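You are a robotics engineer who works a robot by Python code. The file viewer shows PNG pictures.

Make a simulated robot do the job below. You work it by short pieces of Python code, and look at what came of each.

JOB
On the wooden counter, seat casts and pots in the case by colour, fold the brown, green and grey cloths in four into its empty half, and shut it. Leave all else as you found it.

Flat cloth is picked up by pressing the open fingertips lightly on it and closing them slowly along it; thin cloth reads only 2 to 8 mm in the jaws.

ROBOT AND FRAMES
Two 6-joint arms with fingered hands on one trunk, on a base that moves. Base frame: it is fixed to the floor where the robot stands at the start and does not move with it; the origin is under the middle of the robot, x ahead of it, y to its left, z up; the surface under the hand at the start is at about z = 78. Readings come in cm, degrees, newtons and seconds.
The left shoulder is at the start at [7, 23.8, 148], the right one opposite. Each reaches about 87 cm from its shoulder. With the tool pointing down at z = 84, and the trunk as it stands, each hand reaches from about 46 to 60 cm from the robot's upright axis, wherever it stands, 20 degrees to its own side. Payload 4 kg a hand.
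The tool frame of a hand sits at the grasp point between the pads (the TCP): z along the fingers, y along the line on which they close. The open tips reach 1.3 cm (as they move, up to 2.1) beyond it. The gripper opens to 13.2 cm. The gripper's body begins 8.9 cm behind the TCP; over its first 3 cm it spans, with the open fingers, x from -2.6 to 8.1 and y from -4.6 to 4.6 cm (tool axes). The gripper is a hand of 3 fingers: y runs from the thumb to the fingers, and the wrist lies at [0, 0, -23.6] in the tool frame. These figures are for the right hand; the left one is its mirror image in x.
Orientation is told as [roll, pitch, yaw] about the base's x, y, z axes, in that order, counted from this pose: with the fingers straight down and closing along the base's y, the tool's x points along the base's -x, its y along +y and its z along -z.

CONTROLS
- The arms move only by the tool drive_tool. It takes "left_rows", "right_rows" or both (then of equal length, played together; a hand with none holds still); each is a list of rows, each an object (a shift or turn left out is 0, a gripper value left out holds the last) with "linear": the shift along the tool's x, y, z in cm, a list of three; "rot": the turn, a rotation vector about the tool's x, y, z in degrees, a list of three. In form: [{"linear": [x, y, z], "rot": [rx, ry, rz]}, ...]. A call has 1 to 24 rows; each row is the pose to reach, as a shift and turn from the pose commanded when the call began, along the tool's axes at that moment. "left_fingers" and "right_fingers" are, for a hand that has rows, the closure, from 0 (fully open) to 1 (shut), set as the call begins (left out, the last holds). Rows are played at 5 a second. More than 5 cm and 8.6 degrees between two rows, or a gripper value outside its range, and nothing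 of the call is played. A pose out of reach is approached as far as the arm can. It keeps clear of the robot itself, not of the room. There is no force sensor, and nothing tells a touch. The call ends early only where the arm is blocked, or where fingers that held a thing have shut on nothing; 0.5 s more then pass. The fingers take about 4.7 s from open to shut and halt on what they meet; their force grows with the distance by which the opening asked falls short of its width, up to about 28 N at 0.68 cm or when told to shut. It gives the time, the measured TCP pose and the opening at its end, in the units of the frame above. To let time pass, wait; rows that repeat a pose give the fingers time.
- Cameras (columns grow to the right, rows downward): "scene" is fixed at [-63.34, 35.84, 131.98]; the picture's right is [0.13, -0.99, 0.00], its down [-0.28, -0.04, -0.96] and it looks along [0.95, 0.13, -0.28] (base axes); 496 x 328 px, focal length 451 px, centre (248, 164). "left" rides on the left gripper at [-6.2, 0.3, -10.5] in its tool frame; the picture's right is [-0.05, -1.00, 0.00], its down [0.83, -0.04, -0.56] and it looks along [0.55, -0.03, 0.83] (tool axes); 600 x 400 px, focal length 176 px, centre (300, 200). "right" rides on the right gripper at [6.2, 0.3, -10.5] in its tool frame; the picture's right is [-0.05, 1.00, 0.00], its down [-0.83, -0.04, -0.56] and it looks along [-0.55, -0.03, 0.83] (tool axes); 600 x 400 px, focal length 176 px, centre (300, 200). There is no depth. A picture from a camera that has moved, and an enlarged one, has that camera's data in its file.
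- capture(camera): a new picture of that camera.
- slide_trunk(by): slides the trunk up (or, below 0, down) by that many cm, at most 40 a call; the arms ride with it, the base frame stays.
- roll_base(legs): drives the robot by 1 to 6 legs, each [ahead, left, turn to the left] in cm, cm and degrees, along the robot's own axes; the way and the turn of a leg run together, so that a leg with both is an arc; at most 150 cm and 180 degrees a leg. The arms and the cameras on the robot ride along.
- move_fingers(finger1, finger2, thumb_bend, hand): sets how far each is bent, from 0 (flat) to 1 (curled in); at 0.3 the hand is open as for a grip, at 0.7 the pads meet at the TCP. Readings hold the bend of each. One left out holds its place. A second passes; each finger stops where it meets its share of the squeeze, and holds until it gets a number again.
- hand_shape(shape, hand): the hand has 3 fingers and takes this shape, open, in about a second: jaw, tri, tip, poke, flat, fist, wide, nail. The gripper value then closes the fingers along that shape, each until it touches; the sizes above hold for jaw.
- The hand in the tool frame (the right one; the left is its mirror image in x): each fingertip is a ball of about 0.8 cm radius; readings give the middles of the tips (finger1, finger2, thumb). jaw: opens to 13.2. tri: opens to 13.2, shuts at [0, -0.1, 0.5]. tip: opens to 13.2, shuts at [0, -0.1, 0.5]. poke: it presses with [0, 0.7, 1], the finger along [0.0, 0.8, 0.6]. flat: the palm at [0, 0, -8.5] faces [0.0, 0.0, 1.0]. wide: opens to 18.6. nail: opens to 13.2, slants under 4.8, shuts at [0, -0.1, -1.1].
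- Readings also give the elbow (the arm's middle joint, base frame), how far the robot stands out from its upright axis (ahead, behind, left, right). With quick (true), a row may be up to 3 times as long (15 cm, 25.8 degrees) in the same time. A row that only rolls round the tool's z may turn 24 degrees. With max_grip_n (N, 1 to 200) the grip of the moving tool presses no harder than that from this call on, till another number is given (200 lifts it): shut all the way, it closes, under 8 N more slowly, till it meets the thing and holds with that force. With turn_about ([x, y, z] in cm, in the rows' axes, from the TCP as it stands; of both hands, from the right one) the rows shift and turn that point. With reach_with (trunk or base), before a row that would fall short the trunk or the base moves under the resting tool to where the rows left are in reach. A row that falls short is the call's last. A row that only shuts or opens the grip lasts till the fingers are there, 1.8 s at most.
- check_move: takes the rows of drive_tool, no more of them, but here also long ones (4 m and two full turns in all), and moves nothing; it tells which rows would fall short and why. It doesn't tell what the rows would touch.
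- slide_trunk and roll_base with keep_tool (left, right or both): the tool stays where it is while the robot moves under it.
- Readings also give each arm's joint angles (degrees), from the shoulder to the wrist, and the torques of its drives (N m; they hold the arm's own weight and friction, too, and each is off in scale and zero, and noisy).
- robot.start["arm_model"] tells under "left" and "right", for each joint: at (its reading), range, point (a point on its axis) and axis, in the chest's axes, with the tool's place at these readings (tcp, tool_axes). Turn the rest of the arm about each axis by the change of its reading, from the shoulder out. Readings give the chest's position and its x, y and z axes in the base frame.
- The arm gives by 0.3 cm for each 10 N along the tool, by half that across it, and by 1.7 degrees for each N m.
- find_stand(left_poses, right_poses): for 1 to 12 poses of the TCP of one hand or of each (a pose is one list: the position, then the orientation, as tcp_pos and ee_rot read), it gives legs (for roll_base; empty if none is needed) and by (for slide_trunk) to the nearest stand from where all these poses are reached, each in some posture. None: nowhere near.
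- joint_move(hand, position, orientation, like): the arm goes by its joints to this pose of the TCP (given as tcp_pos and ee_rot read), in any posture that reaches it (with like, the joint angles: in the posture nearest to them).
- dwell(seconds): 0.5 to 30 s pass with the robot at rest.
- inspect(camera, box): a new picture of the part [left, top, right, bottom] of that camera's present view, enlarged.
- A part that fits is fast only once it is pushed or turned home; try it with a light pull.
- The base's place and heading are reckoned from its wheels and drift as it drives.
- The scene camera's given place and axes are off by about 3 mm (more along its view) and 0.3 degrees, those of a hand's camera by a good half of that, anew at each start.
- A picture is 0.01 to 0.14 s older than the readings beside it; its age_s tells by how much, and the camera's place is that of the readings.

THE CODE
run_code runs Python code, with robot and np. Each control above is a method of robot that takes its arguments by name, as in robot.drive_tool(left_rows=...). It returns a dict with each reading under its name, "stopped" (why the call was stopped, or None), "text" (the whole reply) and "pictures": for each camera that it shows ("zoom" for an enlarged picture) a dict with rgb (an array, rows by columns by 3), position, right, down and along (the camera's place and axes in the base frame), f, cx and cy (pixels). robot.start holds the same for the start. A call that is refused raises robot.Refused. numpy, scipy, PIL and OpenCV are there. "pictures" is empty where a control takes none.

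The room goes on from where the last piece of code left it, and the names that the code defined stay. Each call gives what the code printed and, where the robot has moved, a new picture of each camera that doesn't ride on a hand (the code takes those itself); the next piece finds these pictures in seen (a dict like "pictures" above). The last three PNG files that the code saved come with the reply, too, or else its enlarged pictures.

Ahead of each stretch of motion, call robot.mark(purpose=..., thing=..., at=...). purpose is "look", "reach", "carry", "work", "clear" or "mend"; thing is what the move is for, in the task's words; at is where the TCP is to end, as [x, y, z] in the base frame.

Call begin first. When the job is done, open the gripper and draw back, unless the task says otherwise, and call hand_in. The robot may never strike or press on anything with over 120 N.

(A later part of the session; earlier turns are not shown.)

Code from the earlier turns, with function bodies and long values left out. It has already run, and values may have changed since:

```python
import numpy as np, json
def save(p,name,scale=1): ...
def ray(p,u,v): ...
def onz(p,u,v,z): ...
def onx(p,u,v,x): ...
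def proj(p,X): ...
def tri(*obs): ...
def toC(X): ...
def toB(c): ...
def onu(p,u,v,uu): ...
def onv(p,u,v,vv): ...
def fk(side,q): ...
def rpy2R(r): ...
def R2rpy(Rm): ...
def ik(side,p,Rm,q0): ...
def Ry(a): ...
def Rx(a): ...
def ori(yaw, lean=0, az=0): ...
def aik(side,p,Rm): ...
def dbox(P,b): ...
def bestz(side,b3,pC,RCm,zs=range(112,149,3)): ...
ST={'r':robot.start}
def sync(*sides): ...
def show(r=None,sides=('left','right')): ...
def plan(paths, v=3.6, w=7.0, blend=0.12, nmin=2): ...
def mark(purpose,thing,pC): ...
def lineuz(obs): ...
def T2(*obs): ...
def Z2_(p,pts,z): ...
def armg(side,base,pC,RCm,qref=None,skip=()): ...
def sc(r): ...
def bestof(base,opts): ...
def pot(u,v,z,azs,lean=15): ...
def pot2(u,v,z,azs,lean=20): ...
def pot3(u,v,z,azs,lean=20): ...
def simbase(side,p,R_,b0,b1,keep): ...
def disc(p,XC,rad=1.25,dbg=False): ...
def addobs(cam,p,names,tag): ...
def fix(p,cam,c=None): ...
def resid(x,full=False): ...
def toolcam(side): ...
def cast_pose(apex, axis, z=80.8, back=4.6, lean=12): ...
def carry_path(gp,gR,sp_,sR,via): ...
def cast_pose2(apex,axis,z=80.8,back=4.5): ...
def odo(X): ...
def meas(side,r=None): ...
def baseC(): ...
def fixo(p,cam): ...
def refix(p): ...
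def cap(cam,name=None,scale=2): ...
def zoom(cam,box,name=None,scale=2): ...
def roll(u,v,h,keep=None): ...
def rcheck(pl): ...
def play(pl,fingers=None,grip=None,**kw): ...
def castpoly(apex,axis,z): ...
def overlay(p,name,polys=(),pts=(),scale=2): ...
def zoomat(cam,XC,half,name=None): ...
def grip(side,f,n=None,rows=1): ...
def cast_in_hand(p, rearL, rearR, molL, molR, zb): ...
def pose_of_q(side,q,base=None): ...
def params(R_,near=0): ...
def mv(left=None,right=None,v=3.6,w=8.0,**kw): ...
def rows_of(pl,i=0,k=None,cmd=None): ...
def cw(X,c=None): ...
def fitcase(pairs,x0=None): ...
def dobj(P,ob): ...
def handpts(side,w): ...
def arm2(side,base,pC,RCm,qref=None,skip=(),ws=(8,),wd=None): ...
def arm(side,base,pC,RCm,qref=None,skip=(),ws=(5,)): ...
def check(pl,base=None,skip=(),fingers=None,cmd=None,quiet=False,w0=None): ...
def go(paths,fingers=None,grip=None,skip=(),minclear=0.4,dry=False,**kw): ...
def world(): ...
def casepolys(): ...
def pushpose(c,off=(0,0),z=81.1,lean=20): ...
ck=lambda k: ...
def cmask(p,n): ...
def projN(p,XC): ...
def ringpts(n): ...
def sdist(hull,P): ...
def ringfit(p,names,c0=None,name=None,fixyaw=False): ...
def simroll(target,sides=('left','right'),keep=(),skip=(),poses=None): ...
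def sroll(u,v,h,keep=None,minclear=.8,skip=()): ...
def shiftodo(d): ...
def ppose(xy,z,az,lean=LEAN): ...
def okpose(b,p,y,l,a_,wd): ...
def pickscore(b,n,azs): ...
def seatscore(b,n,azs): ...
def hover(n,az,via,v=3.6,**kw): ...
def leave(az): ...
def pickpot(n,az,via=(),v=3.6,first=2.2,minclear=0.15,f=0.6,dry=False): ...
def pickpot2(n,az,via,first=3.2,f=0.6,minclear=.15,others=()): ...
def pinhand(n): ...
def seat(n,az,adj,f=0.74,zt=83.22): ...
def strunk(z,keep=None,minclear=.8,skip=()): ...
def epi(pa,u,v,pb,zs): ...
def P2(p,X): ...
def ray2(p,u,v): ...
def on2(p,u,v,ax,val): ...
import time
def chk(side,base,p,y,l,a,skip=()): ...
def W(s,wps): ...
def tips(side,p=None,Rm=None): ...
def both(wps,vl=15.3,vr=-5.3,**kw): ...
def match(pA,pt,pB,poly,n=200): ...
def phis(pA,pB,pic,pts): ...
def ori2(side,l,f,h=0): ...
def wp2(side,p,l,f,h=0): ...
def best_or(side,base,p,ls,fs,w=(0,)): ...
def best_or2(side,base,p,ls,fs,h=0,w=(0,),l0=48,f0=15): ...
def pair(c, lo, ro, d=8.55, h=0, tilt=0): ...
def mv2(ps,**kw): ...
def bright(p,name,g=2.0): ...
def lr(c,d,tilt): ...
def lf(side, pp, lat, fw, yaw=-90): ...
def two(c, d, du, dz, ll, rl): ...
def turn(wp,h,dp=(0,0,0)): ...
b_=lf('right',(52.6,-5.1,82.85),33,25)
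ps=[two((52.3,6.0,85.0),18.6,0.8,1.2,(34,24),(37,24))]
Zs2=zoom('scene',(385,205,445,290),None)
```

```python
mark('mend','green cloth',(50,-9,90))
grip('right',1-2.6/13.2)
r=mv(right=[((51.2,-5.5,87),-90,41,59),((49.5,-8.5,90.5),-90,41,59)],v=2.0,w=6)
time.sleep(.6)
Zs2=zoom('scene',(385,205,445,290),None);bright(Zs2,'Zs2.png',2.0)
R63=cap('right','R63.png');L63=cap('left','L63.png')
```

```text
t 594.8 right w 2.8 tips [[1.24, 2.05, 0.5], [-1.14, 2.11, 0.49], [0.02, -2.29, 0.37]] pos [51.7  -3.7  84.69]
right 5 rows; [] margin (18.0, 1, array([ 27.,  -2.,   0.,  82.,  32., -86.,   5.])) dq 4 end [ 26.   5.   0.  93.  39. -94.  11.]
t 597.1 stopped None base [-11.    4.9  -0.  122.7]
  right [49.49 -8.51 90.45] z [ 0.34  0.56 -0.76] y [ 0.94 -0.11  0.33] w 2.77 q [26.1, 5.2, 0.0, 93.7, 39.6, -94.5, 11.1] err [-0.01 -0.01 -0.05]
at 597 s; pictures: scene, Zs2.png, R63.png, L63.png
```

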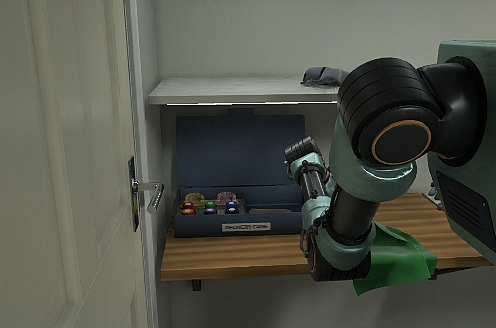

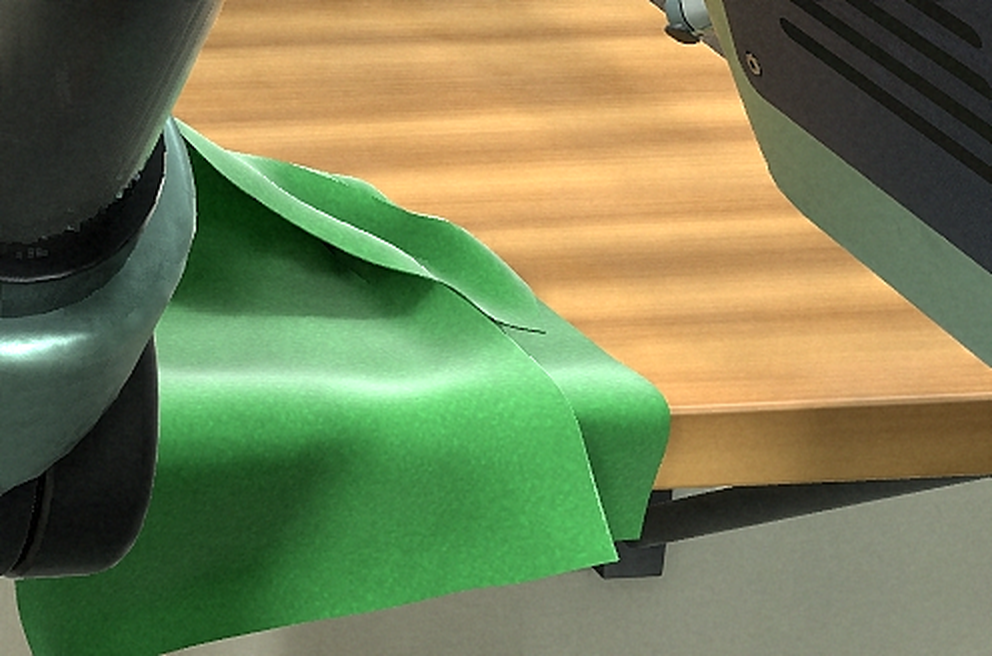

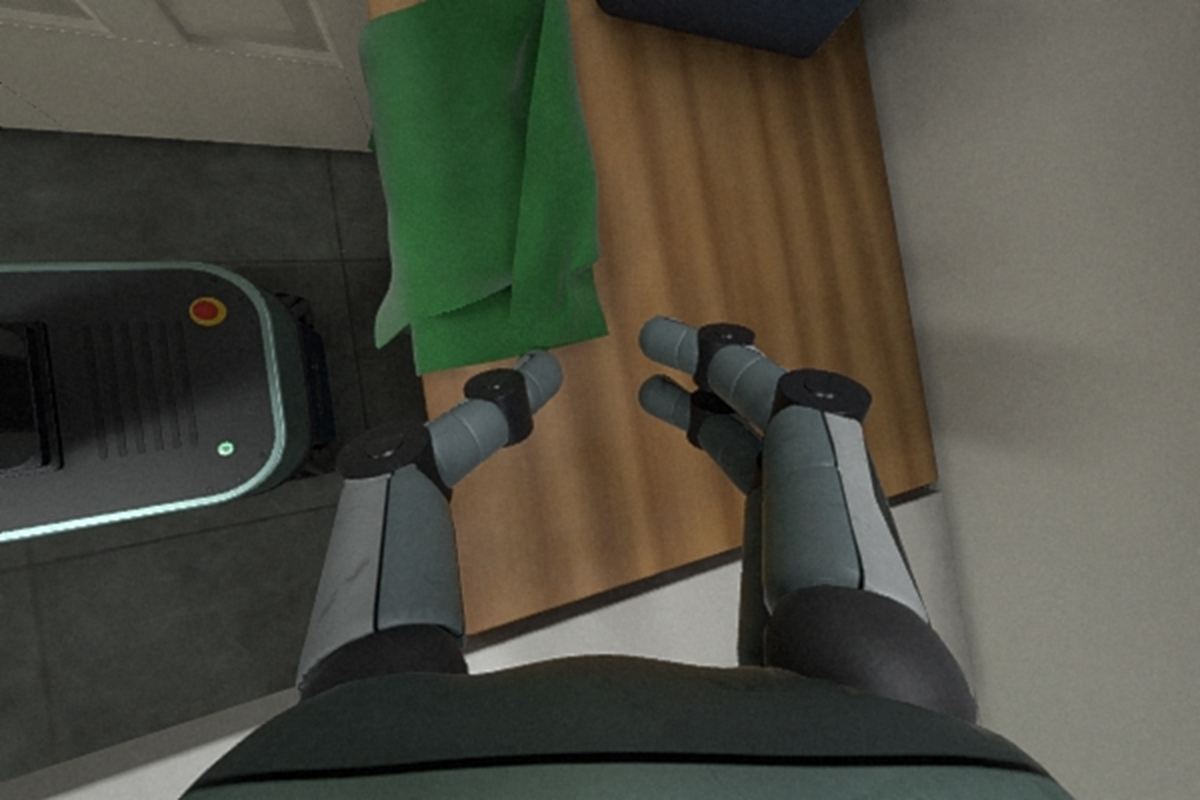

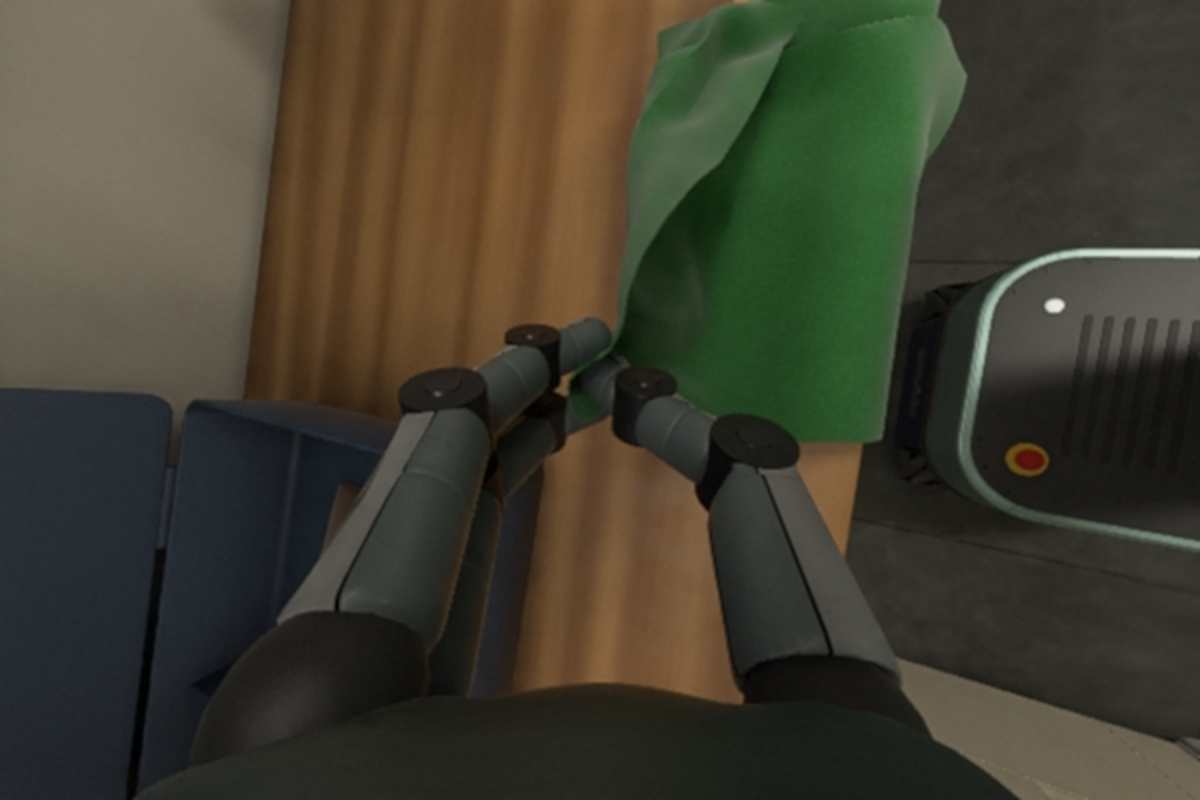

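```python
Zr2=zoom('right',(215,105,335,195),None);bright(Zr2,'Zr2.png',2.0)
Zl2=zoom('left',(300,0,450,100),None);bright(Zl2,'Zl2.png',1.7)
Zs3=zoom('scene',(395,222,435,252),None);bright(Zs3,'Zs3.png',2.0)
```

```text
at 597 s; pictures: Zr2.png, Zl2.png, Zs3.png
```

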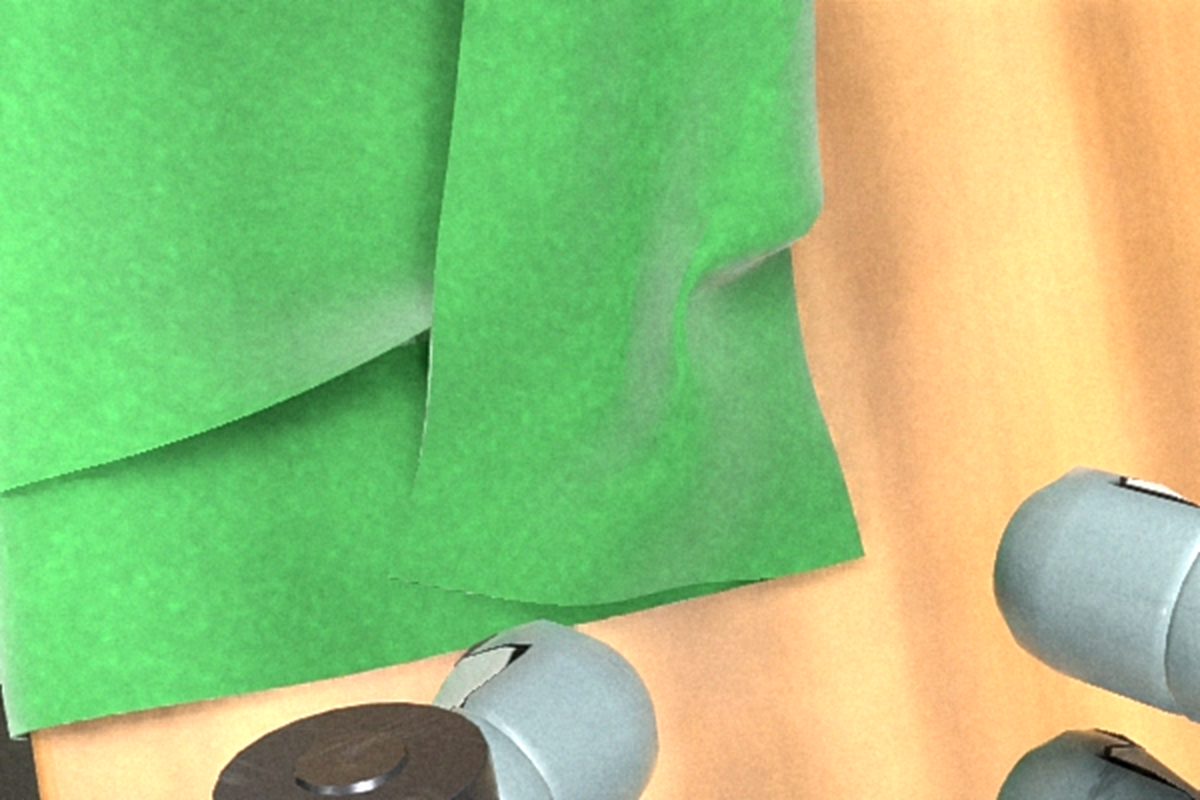

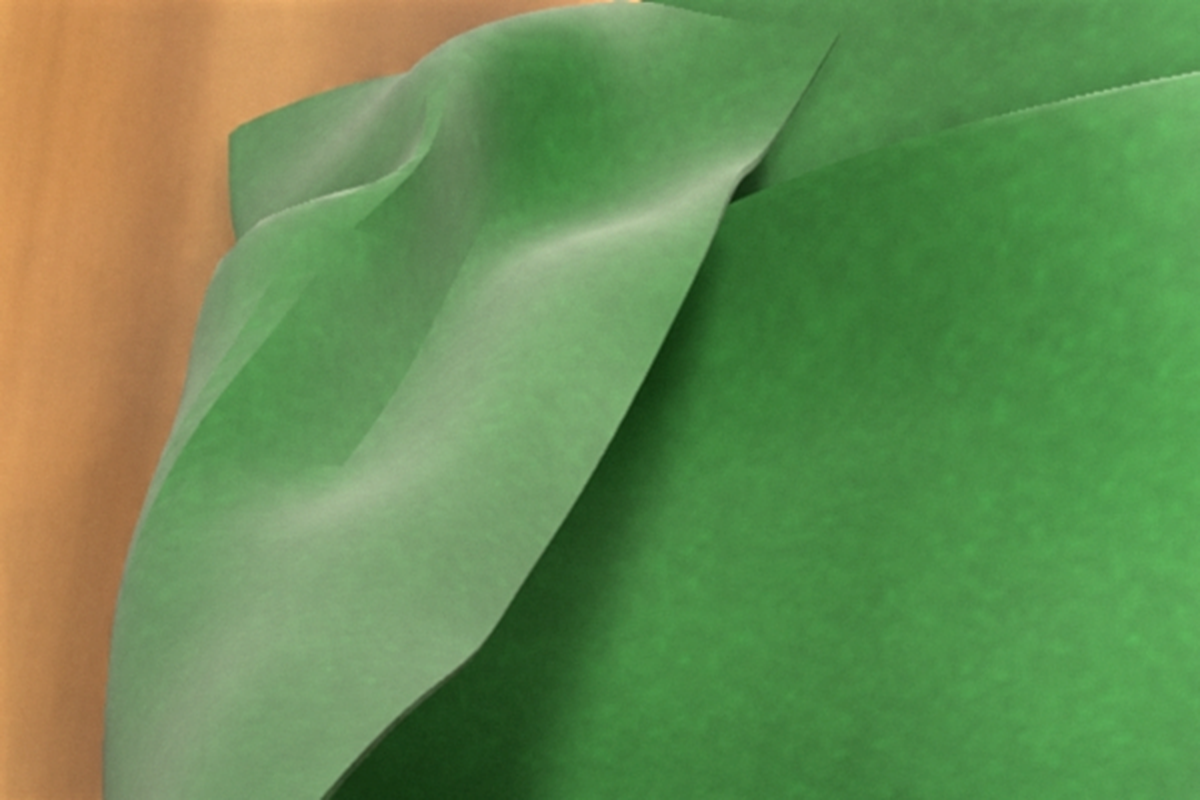

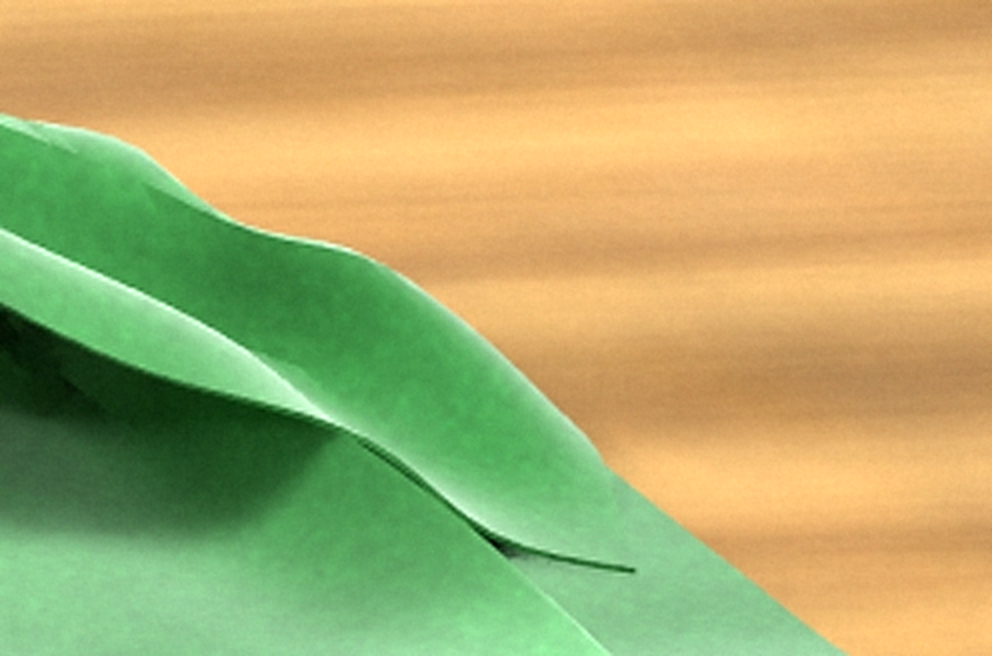

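```python
Lw=[((50,14.5,92),-90,44,-57),((43,11.5,99.5),-90,54,-62),((37,9.5,101),-90,60,-65),((33.6,8.8,101),-90,62,-65)]
Rw=[((46,-10.5,90.5),-90,48,60),((40,-11.5,89),-88,60,64),((34.5,-10.5,86),-86,70,68),((31.5,-9,84),-85,75,70)]
mark('mend','green cloth',Lw[-1][0])
r=mv(left=Lw,right=Rw,v=2.6,w=6)
time.sleep(1.5)
S64=cap('scene','S64.png');R64=cap('right','R64.png');L64=cap('left','L64.png')
```

```text
left 12 rows; [] margin (10.2, 12, array([  4.,  -4.,   0., 133.,  51., -97.,  25.])) dq 6 end [  4.  -4.   0. 133.  51. -97.  25.]
right 12 rows; [] margin (21.3, 1, array([ 25.,   6.,   0.,  94.,  41., -94.,  11.])) dq 8 end [-13.  24.   0. 103.  98. -65. -19.]
t 600.0 stopped None base [-11.2   4.9  -0.  122.7]
  left [ 33.61   8.8  100.98] z [ 0.37 -0.8  -0.47] y [0.91 0.21 0.37] w 0.0 q [4.4, -4.4, 0.0, 133.1, 49.9, -97.7, 25.5] err [ 0.01  0.   -0.02]
  right [31.52 -9.   83.97] z [ 0.33  0.91 -0.26] y [ 0.89 -0.21  0.41] w 2.77 q [-12.8, 24.4, 0.0, 102.6, 98.0, -65.3, -19.5] err [ 0.02 -0.   -0.03]
at 604 s; pictures: scene, S64.png, R64.png, L64.png
```

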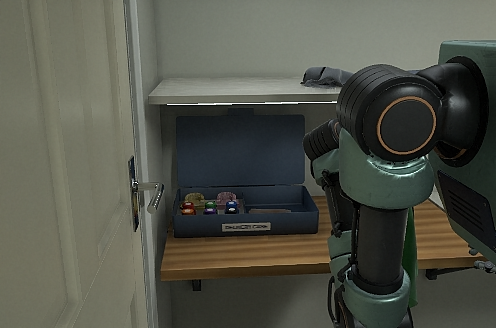

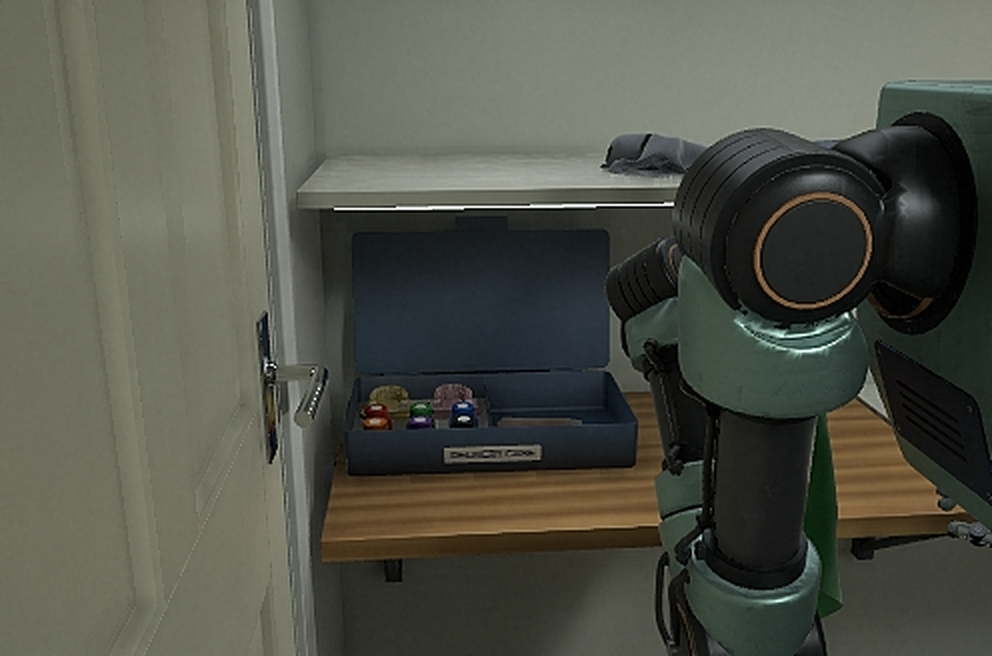

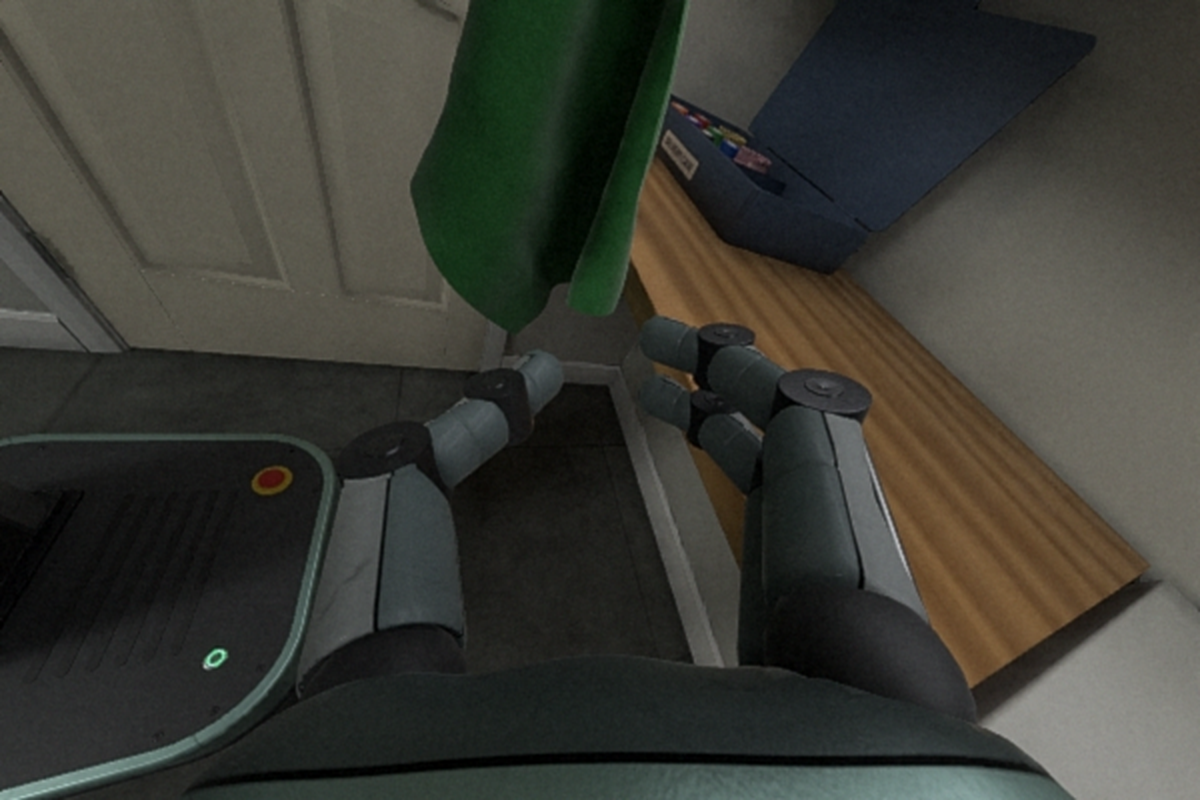

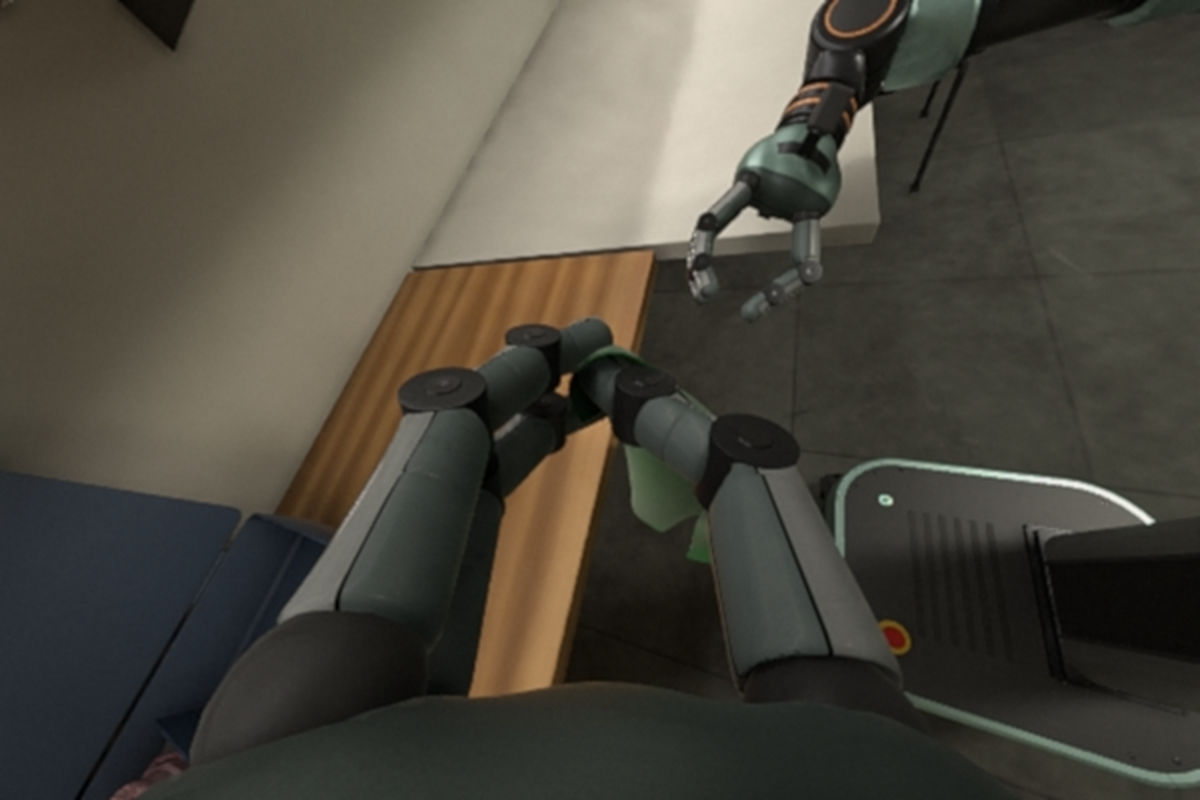

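```python
Zr2=zoom('right',(190,0,370,180),None);bright(Zr2,'Zr2.png',2.4)
Zl2=zoom('left',(280,160,400,300),None);bright(Zl2,'Zl2.png',1.7)
Zs3=zoom('scene',(385,195,445,320),None);bright(Zs3,'Zs3.png',2.2)
```

```text
at 604 s; pictures: Zr2.png, Zl2.png, Zs3.png
```

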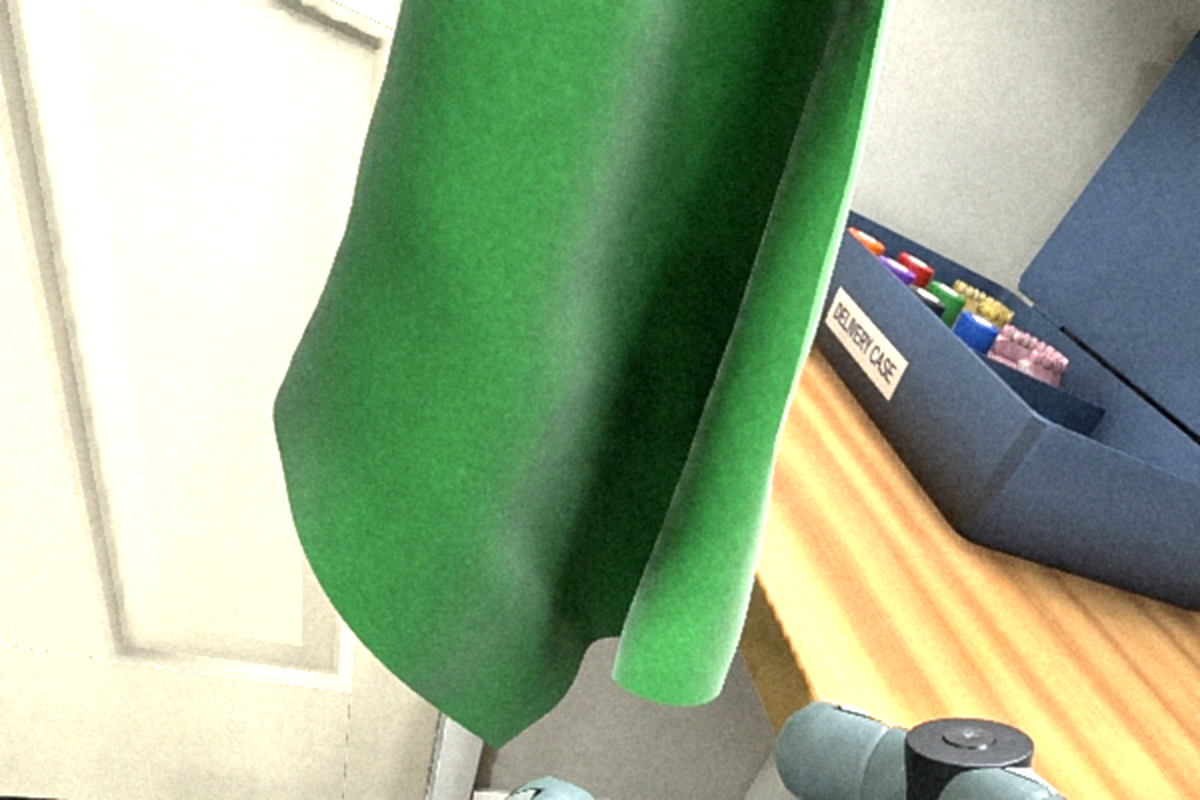

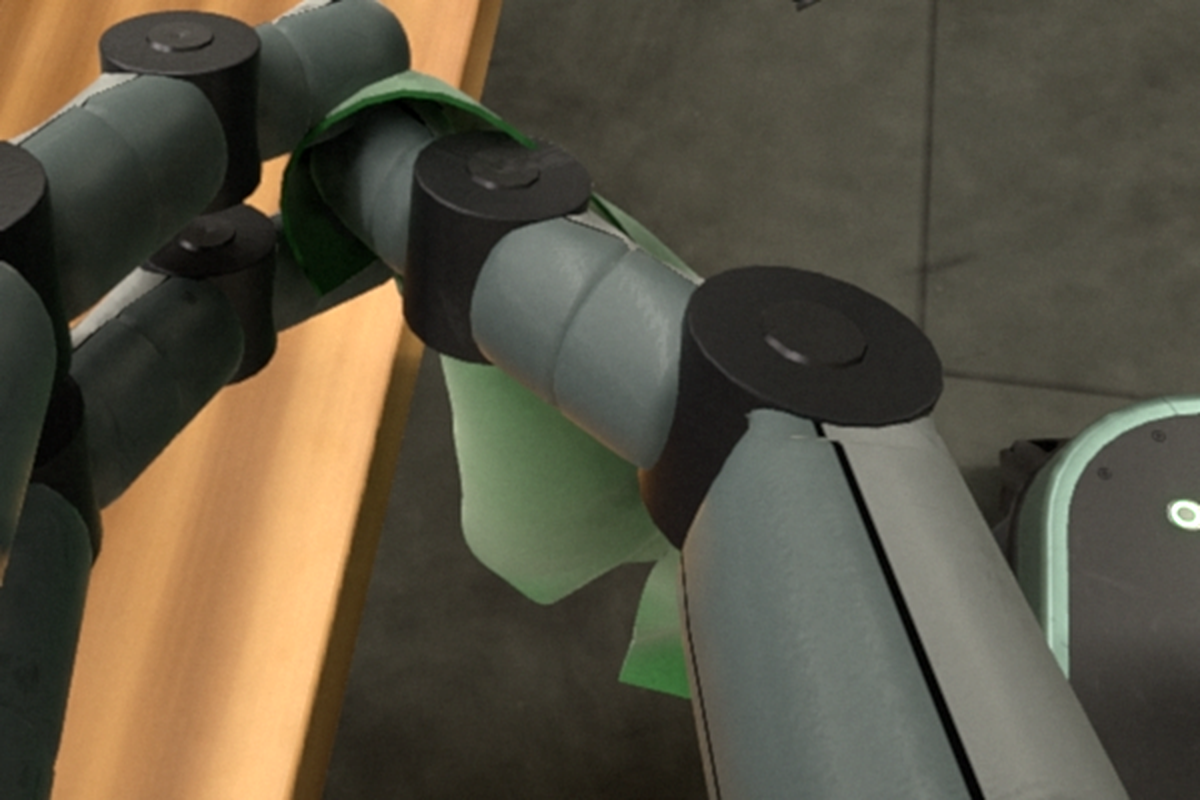

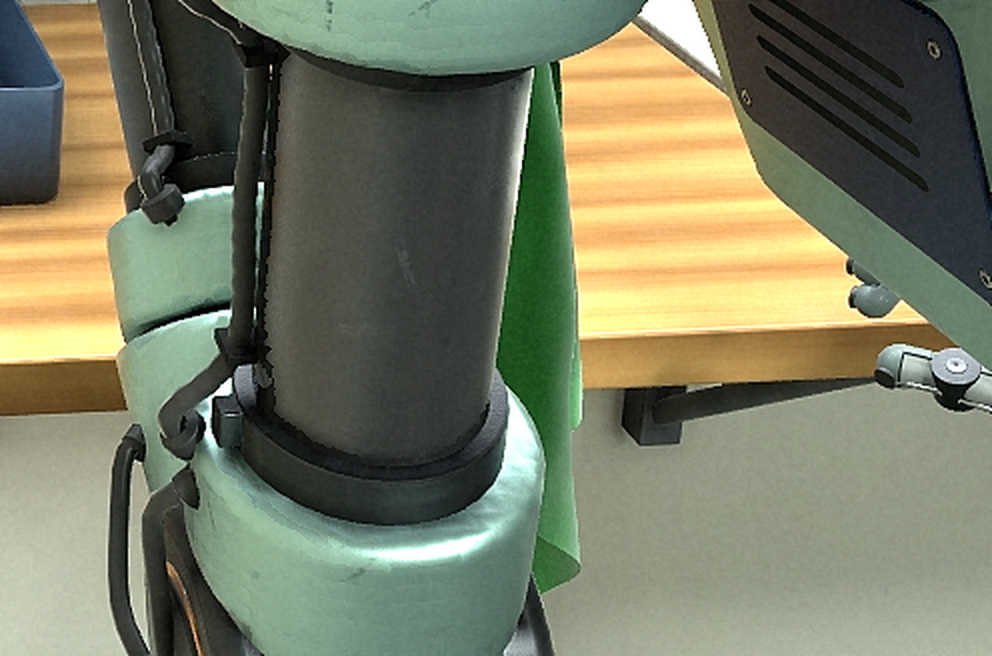

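```python
ptsR={'leftcorner':(275,410),'bottom':(500,748),'rollL':(614,678),'rollR':(720,690),'notch':(610,638)}
ptsL={'corner':(620,682),'foldb':(545,603),'foldl':(465,530),'notch':(655,560)}
ptsS={'a':(580,425),'b':(580,570),'c':(540,592)}
for kr,a in ptsR.items():
    for kl,b in ptsL.items():
        X,e=T2((Zr2,*a),(Zl2,*b))
        if max(e)<0.7: print('R',kr,'L',kl,X,e,np.linalg.norm(X-[33.8,8.4,100.7]).round(1))
    for ks,b in ptsS.items():
        X,e=T2((Zr2,*a),(Zs3,*b))
        if max(e)<0.7: print('R',kr,'S',ks,X,e,np.linalg.norm(X-[33.8,8.4,100.7]).round(1))
o,d=ray2(Zr2,275,410)
for t in range(16,36,2): X=o+d/np.linalg.norm(d)*t;print(t,X.round(1),np.linalg.norm(X-[33.8,8.4,100.7]).round(1),P2(Zs3,X),P2(Zl2,X))
```

```text
R bottom L corner [34.26 13.37 65.21] [0.1, 0.1] 35.8
R bottom L notch [33.09  8.85 69.31] [0.07, 0.07] 31.4
R bottom S b [31.49  3.96 73.09] [0.67, 0.67] 28.1
R bottom S c [31.9   5.42 71.79] [0.65, 0.65] 29.1
R rollL S a [34.32  2.88 77.96] [0.21, 0.21] 23.4
R notch L foldb [36.57 11.42 73.84] [0.57, 0.57] 27.2
R notch S a [33.77  3.36 78.69] [0.56, 0.56] 22.6
16 [25.5 -1.8 85.6] 20.0 [811. 359.] [960. 103.]
18 [25.4 -0.  84.8] 19.9 [766. 381.] [957. 182.]
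20 [25.3  1.8 83.9] 19.9 [720. 404.] [955. 260.]
22 [25.2  3.6 83.1] 20.2 [675. 426.] [953. 339.]
24 [25.   5.4 82.3] 20.6 [630. 448.] [951. 417.]
26 [24.9  7.2 81.4] 21.2 [584. 471.] [949. 496.]
28 [24.8  9.1 80.6] 22.0 [539. 493.] [946. 574.]
30 [24.7 10.9 79.8] 23.0 [493. 515.] [944. 652.]
32 [24.6 12.7 78.9] 24.0 [447. 538.] [942. 730.]
34 [24.5 14.5 78.1] 25.2 [402. 560.] [940. 808.]
at 604 s; pictures: none, as the robot has not moved
```

```python
P0=np.array([33.8,8.4,100.7])
for X in ([34.3,2.9,78.0],[24.8,9.6,80.3],[31.6,4.5,72.5]):
    print(X,[tuple(P2(Zl2,P0+(np.array(X)-P0)*t)) for t in (0,.1,.2,.4,.7,1)])
# edge of corner 1 as seen by the right camera, matched to the scene view
for pt in [(614,678),(660,535),(720,370),(780,190),(838,10)]:
    o,d=ray2(Zr2,*pt);d=d/np.linalg.norm(d)
    print(pt,[(tuple((o+d*t).round(1)),tuple(P2(Zs3,o+d*t))) for t in (21,23,25)])
Zs4=zoom('scene',(400,200,430,290),None);bright(Zs4,'Zs4.png',2.8)
Zs5=zoom('scene',(400,255,430,315),None);bright(Zs5,'Zs5.png',2.8)
```

```text
[34.3, 2.9, 78.0] [(np.float64(377.0), np.float64(149.0)), (np.float64(433.0), np.float64(192.0)), (np.float64(475.0), np.float64(224.0)), (np.float64(532.0), np.float64(268.0)), (np.float64(585.0), np.float64(309.0)), (np.float64(618.0), np.float64(334.0))]
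[24.8, 9.6, 80.3] [(np.float64(377.0), np.float64(149.0)), (np.float64(483.0), np.float64(233.0)), (np.float64(571.0), np.float64(302.0)), (np.float64(706.0), np.float64(409.0)), (np.float64(847.0), np.float64(520.0)), (np.float64(944.0), np.float64(597.0))]
[31.6, 4.5, 72.5] [(np.float64(377.0), np.float64(149.0)), (np.float64(458.0), np.float64(220.0)), (np.float64(516.0), np.float64(270.0)), (np.float64(594.0), np.float64(338.0)), (np.float64(662.0), np.float64(398.0)), (np.float64(704.0), np.float64(434.0))]
(614, 678) [((np.float64(33.1), np.float64(-0.3), np.float64(80.5)), (np.float64(667.0), np.float64(380.0))), ((np.float64(33.7), np.float64(1.2), np.float64(79.3)), (np.float64(623.0), np.float64(397.0))), ((np.float64(34.4), np.float64(2.8), np.float64(78.2)), (np.float64(580.0), np.float64(414.0)))]
(660, 535) [((np.float64(33.6), np.float64(1.4), np.float64(83.6)), (np.float64(632.0), np.float64(310.0))), ((np.float64(34.3), np.float64(3.1), np.float64(82.8)), (np.float64(585.0), np.float64(322.0))), ((np.float64(35.0), np.float64(4.8), np.float64(82.0)), (np.float64(538.0), np.float64(333.0)))]
(720, 370) [((np.float64(34.1), np.float64(2.5), np.float64(87.0)), (np.float64(611.0), np.float64(234.0))), ((np.float64(34.8), np.float64(4.3), np.float64(86.5)), (np.float64(561.0), np.float64(238.0))), ((np.float64(35.5), np.float64(6.1), np.float64(86.0)), (np.float64(512.0), np.float64(243.0)))]
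(780, 190) [((np.float64(34.2), np.float64(3.1), np.float64(90.2)), (np.float64(605.0), np.float64(165.0))), ((np.float64(34.9), np.float64(4.9), np.float64(90.0)), (np.float64(554.0), np.float64(163.0))), ((np.float64(35.7), np.float64(6.8), np.float64(89.8)), (np.float64(505.0), np.float64(162.0)))]
(838, 10) [((np.float64(34.1), np.float64(3.2), np.float64(92.7)), (np.float64(609.0), np.float64(110.0))), ((np.float64(34.8), np.float64(5.1), np.float64(92.8)), (np.float64(559.0), np.float64(104.0))), ((np.float64(35.6), np.float64(6.9), np.float64(92.8)), (np.float64(509.0), np.float64(98.0)))]
at 604 s; pictures: Zs4.png, Zs5.png
```

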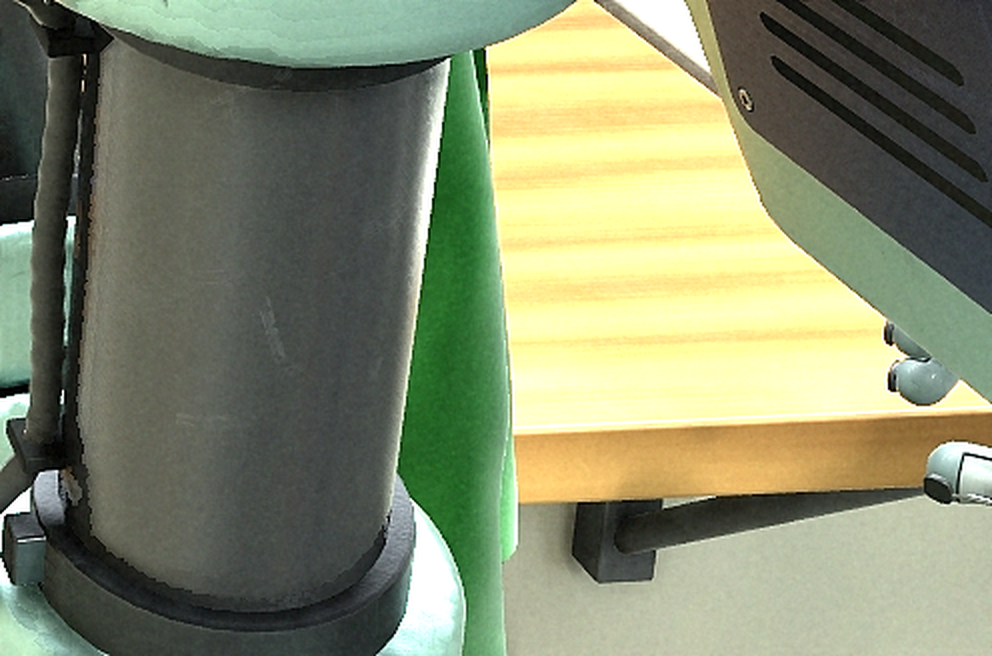

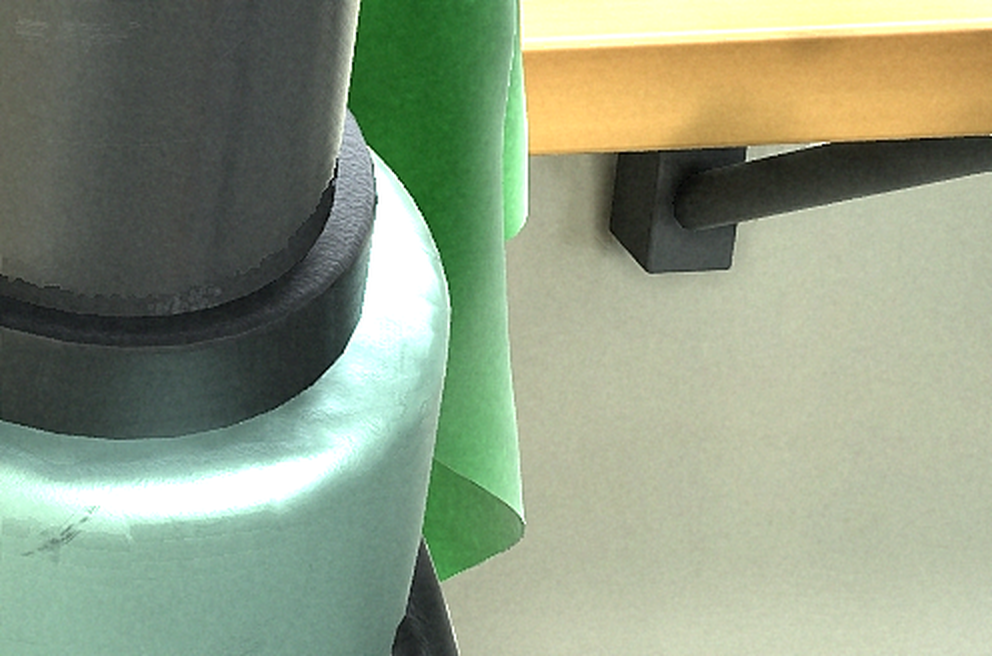

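```python
for z,le,az,v in [(100,50,-65,9),(99,46,-65,10),(98,44,-70,10),(97,42,-70,11),(99,48,-55,11)]:
    for u in (34,):
        print(z,le,az,v);chk('left',baseC(),(u,v,z),15,le,az)
for z in (78,76):
    for az in (52,70):
        print(z,az);chk('right',baseC(),(33,3,z),-90,88,az)
```

```text
100 50 -65 9
99 46 -65 10
98 44 -70 10
97 42 -70 11
99 48 -55 11
78 52
78 70
76 52
76 70
at 604 s; pictures: none, as the robot has not moved
```

```python
for z,le,az,v in [(100,50,-65,9),(99,46,-65,10),(98,44,-70,10),(97,42,-70,11),(99,48,-55,11)]:
    print(z,le,az,v,chk('left',baseC(),(34,v,z),15,le,az))
for z in (78,76):
    for az in (52,70):
        print(z,az,chk('right',baseC(),(33,3,z),-90,88,az))
```

```text
100 50 -65 9 (array([  11.,  -13.,    0.,  131.,   34., -113.,  127.]), -8.7, 12.51, ('shelf', 'cam'))
99 46 -65 10 (array([  12.,  -13.,    0.,  130.,   32., -116.,  126.]), -7.9, 12.63, ('shelf', 'cam'))
98 44 -70 10 (array([  14.,  -11.,    0.,  127.,   34., -118.,  128.]), -5.2, 12.78, ('shelf', 'cam'))
97 42 -70 11 (array([  13.,  -10.,    0.,  126.,   34., -118.,  128.]), -3.3, 13.25, ('shelf', 'cam'))
99 48 -55 11 (array([   7.,  -16.,    0.,  136.,   25., -112.,  119.]), -13.5, 13.58, ('shelf', 'cam'))
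78 52 (array([-17.,  -6.,   0.,  89.,  96., -53., -59.]), 6.6, 2.78, ('table', 'wrist'))
78 70 (array([ -6.,   0.,   0.,  79.,  94., -70., -37.]), 18.1, -0.8, ('table', 'wrist'))
76 52 (array([-15.,  -5.,   0.,  84.,  99., -54., -63.]), 7.4, 2.77, ('table', 'wrist'))
76 70 (array([ -4.,   0.,   0.,  74.,  95., -71., -41.]), 18.0, -0.81, ('table', 'wrist'))
at 604 s; pictures: none, as the robot has not moved
```

```python
b=baseC().copy();b[3]=131
print(chk('left',b,(34,12,106),15,45,-70),chk('right',b,(33,5,84),-90,88,60),chk('right',b,(31,-7,88),-85,76,70))
mark('mend','green cloth',(34,12,106))
strunk(131)
r=mv(left=[((33.8,10.4,107.6),-40,52,-68),((34,12,106),15,45,-70)],right=[((31.3,-8.3,90.5),-85,76,70),((31,-7.5,89),-85,78,70)],v=2.0,w=7)
time.sleep(2.0)
S65=cap('scene','S65.png');R65=cap('right','R65.png');L65=cap('left','L65.png')
```

```text
Traceback (most recent call last):
  File "code319", line 1, in <module>
    b=baseC().copy();b[3]=131
      ^^^^^^^^^^^^
AttributeError: 'tuple' object has no attribute 'copy'
at 604 s; pictures: none, as the robot has not moved
```

```python
b=np.array(baseC());b[3]=131
c1,c2,c3=chk('left',b,(34,12,106),15,45,-70),chk('right',b,(33,5,84),-90,88,60),chk('right',b,(31,-7.5,89),-85,78,70)
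print(c1,c2,c3)
if min(c1[1],c2[1],c3[1])>0:
    mark('mend','green cloth',(34,12,106))
    strunk(131)
    r=mv(left=[((33.8,10.4,107.6),-40,52,-68),((34,12,106),15,45,-70)],right=[((31.3,-8.3,90.5),-85,76,70),((31,-7.5,89),-85,78,70)],v=2.0,w=7)
    time.sleep(2.0)
    S65=cap('scene','S65.png');R65=cap('right','R65.png');L65=cap('left','L65.png')
```

```text
(array([  13.,   -3.,    0.,  127.,   43., -114.,  133.]), 1.2, 9.05, ('shelf', 'cam')) (array([-10.,  -5.,   0.,  79.,  95., -61., -54.]), 7.6, 5.23, ('table', 'wrist')) (array([-12.,  18.,   0.,  95.,  98., -67., -28.]), 41.5, 10.47, ('table', 'palm'))
base move left [('shelf', 12.1, 'f2', np.float64(1.0)), ('led', 12.68, 'f2', np.float64(1.0)), ('navy', 20.95, 'f1', np.float64(1.0))] margin 10.7 end [ 33.6    8.8  109.34]
base move right [('table', 5.89, 'palm', np.float64(0.0)), ('counter', 8.69, 'f0', np.float64(0.0)), ('shelf', 23.3, 'f2', np.float64(1.0))] margin 41.6 end [31.5  -9.   92.34]
t 605.2 stopped None base [-11.2   4.9  -0.  131. ]
  left [ 33.68   8.76 109.22] z [ 0.37 -0.8  -0.47] y [0.91 0.21 0.37] w 0.0 q [4.3, -4.5, 0.0, 132.8, 49.8, -97.7, 25.2] err [0. 0. 0.]
  right [31.46 -9.04 92.3 ] z [ 0.33  0.91 -0.26] y [ 0.89 -0.21  0.41] w 2.77 q [-12.9, 24.5, 0.0, 102.6, 98.0, -65.3, -19.5] err [0. 0. 0.]
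left 17 rows; [] margin (1.2, 17, array([  13.,   -3.,    0.,  127.,   43., -114.,  133.])) dq 8 end [  13.   -3.    0.  127.   43. -114.  133.]
right 17 rows; [] margin (41.5, 17, array([-12.,  19.,   0.,  95.,  98., -67., -28.])) dq 2 end [-12.  18.   0.  95.  98. -67. -28.]
t 609.4 stopped None base [-11.1   4.9  -0.  131. ]
  left [ 33.98  12.04 106.1 ] z [ 0.25 -0.67 -0.7 ] y [-0.15  0.69 -0.71] w 0.0 q [12.6, -3.4, 0.0, 127.8, 42.9, -114.0, 132.4] err [-0.02  0.04  0.1 ]
  right [31.06 -7.47 89.03] z [ 0.33  0.92 -0.21] y [ 0.88 -0.23  0.41] w 2.77 q [-12.4, 18.9, 0.0, 95.6, 98.4, -67.3, -27.8] err [0.06 0.03 0.03]
at 612 s; pictures: scene, S65.png, R65.png, L65.png
```

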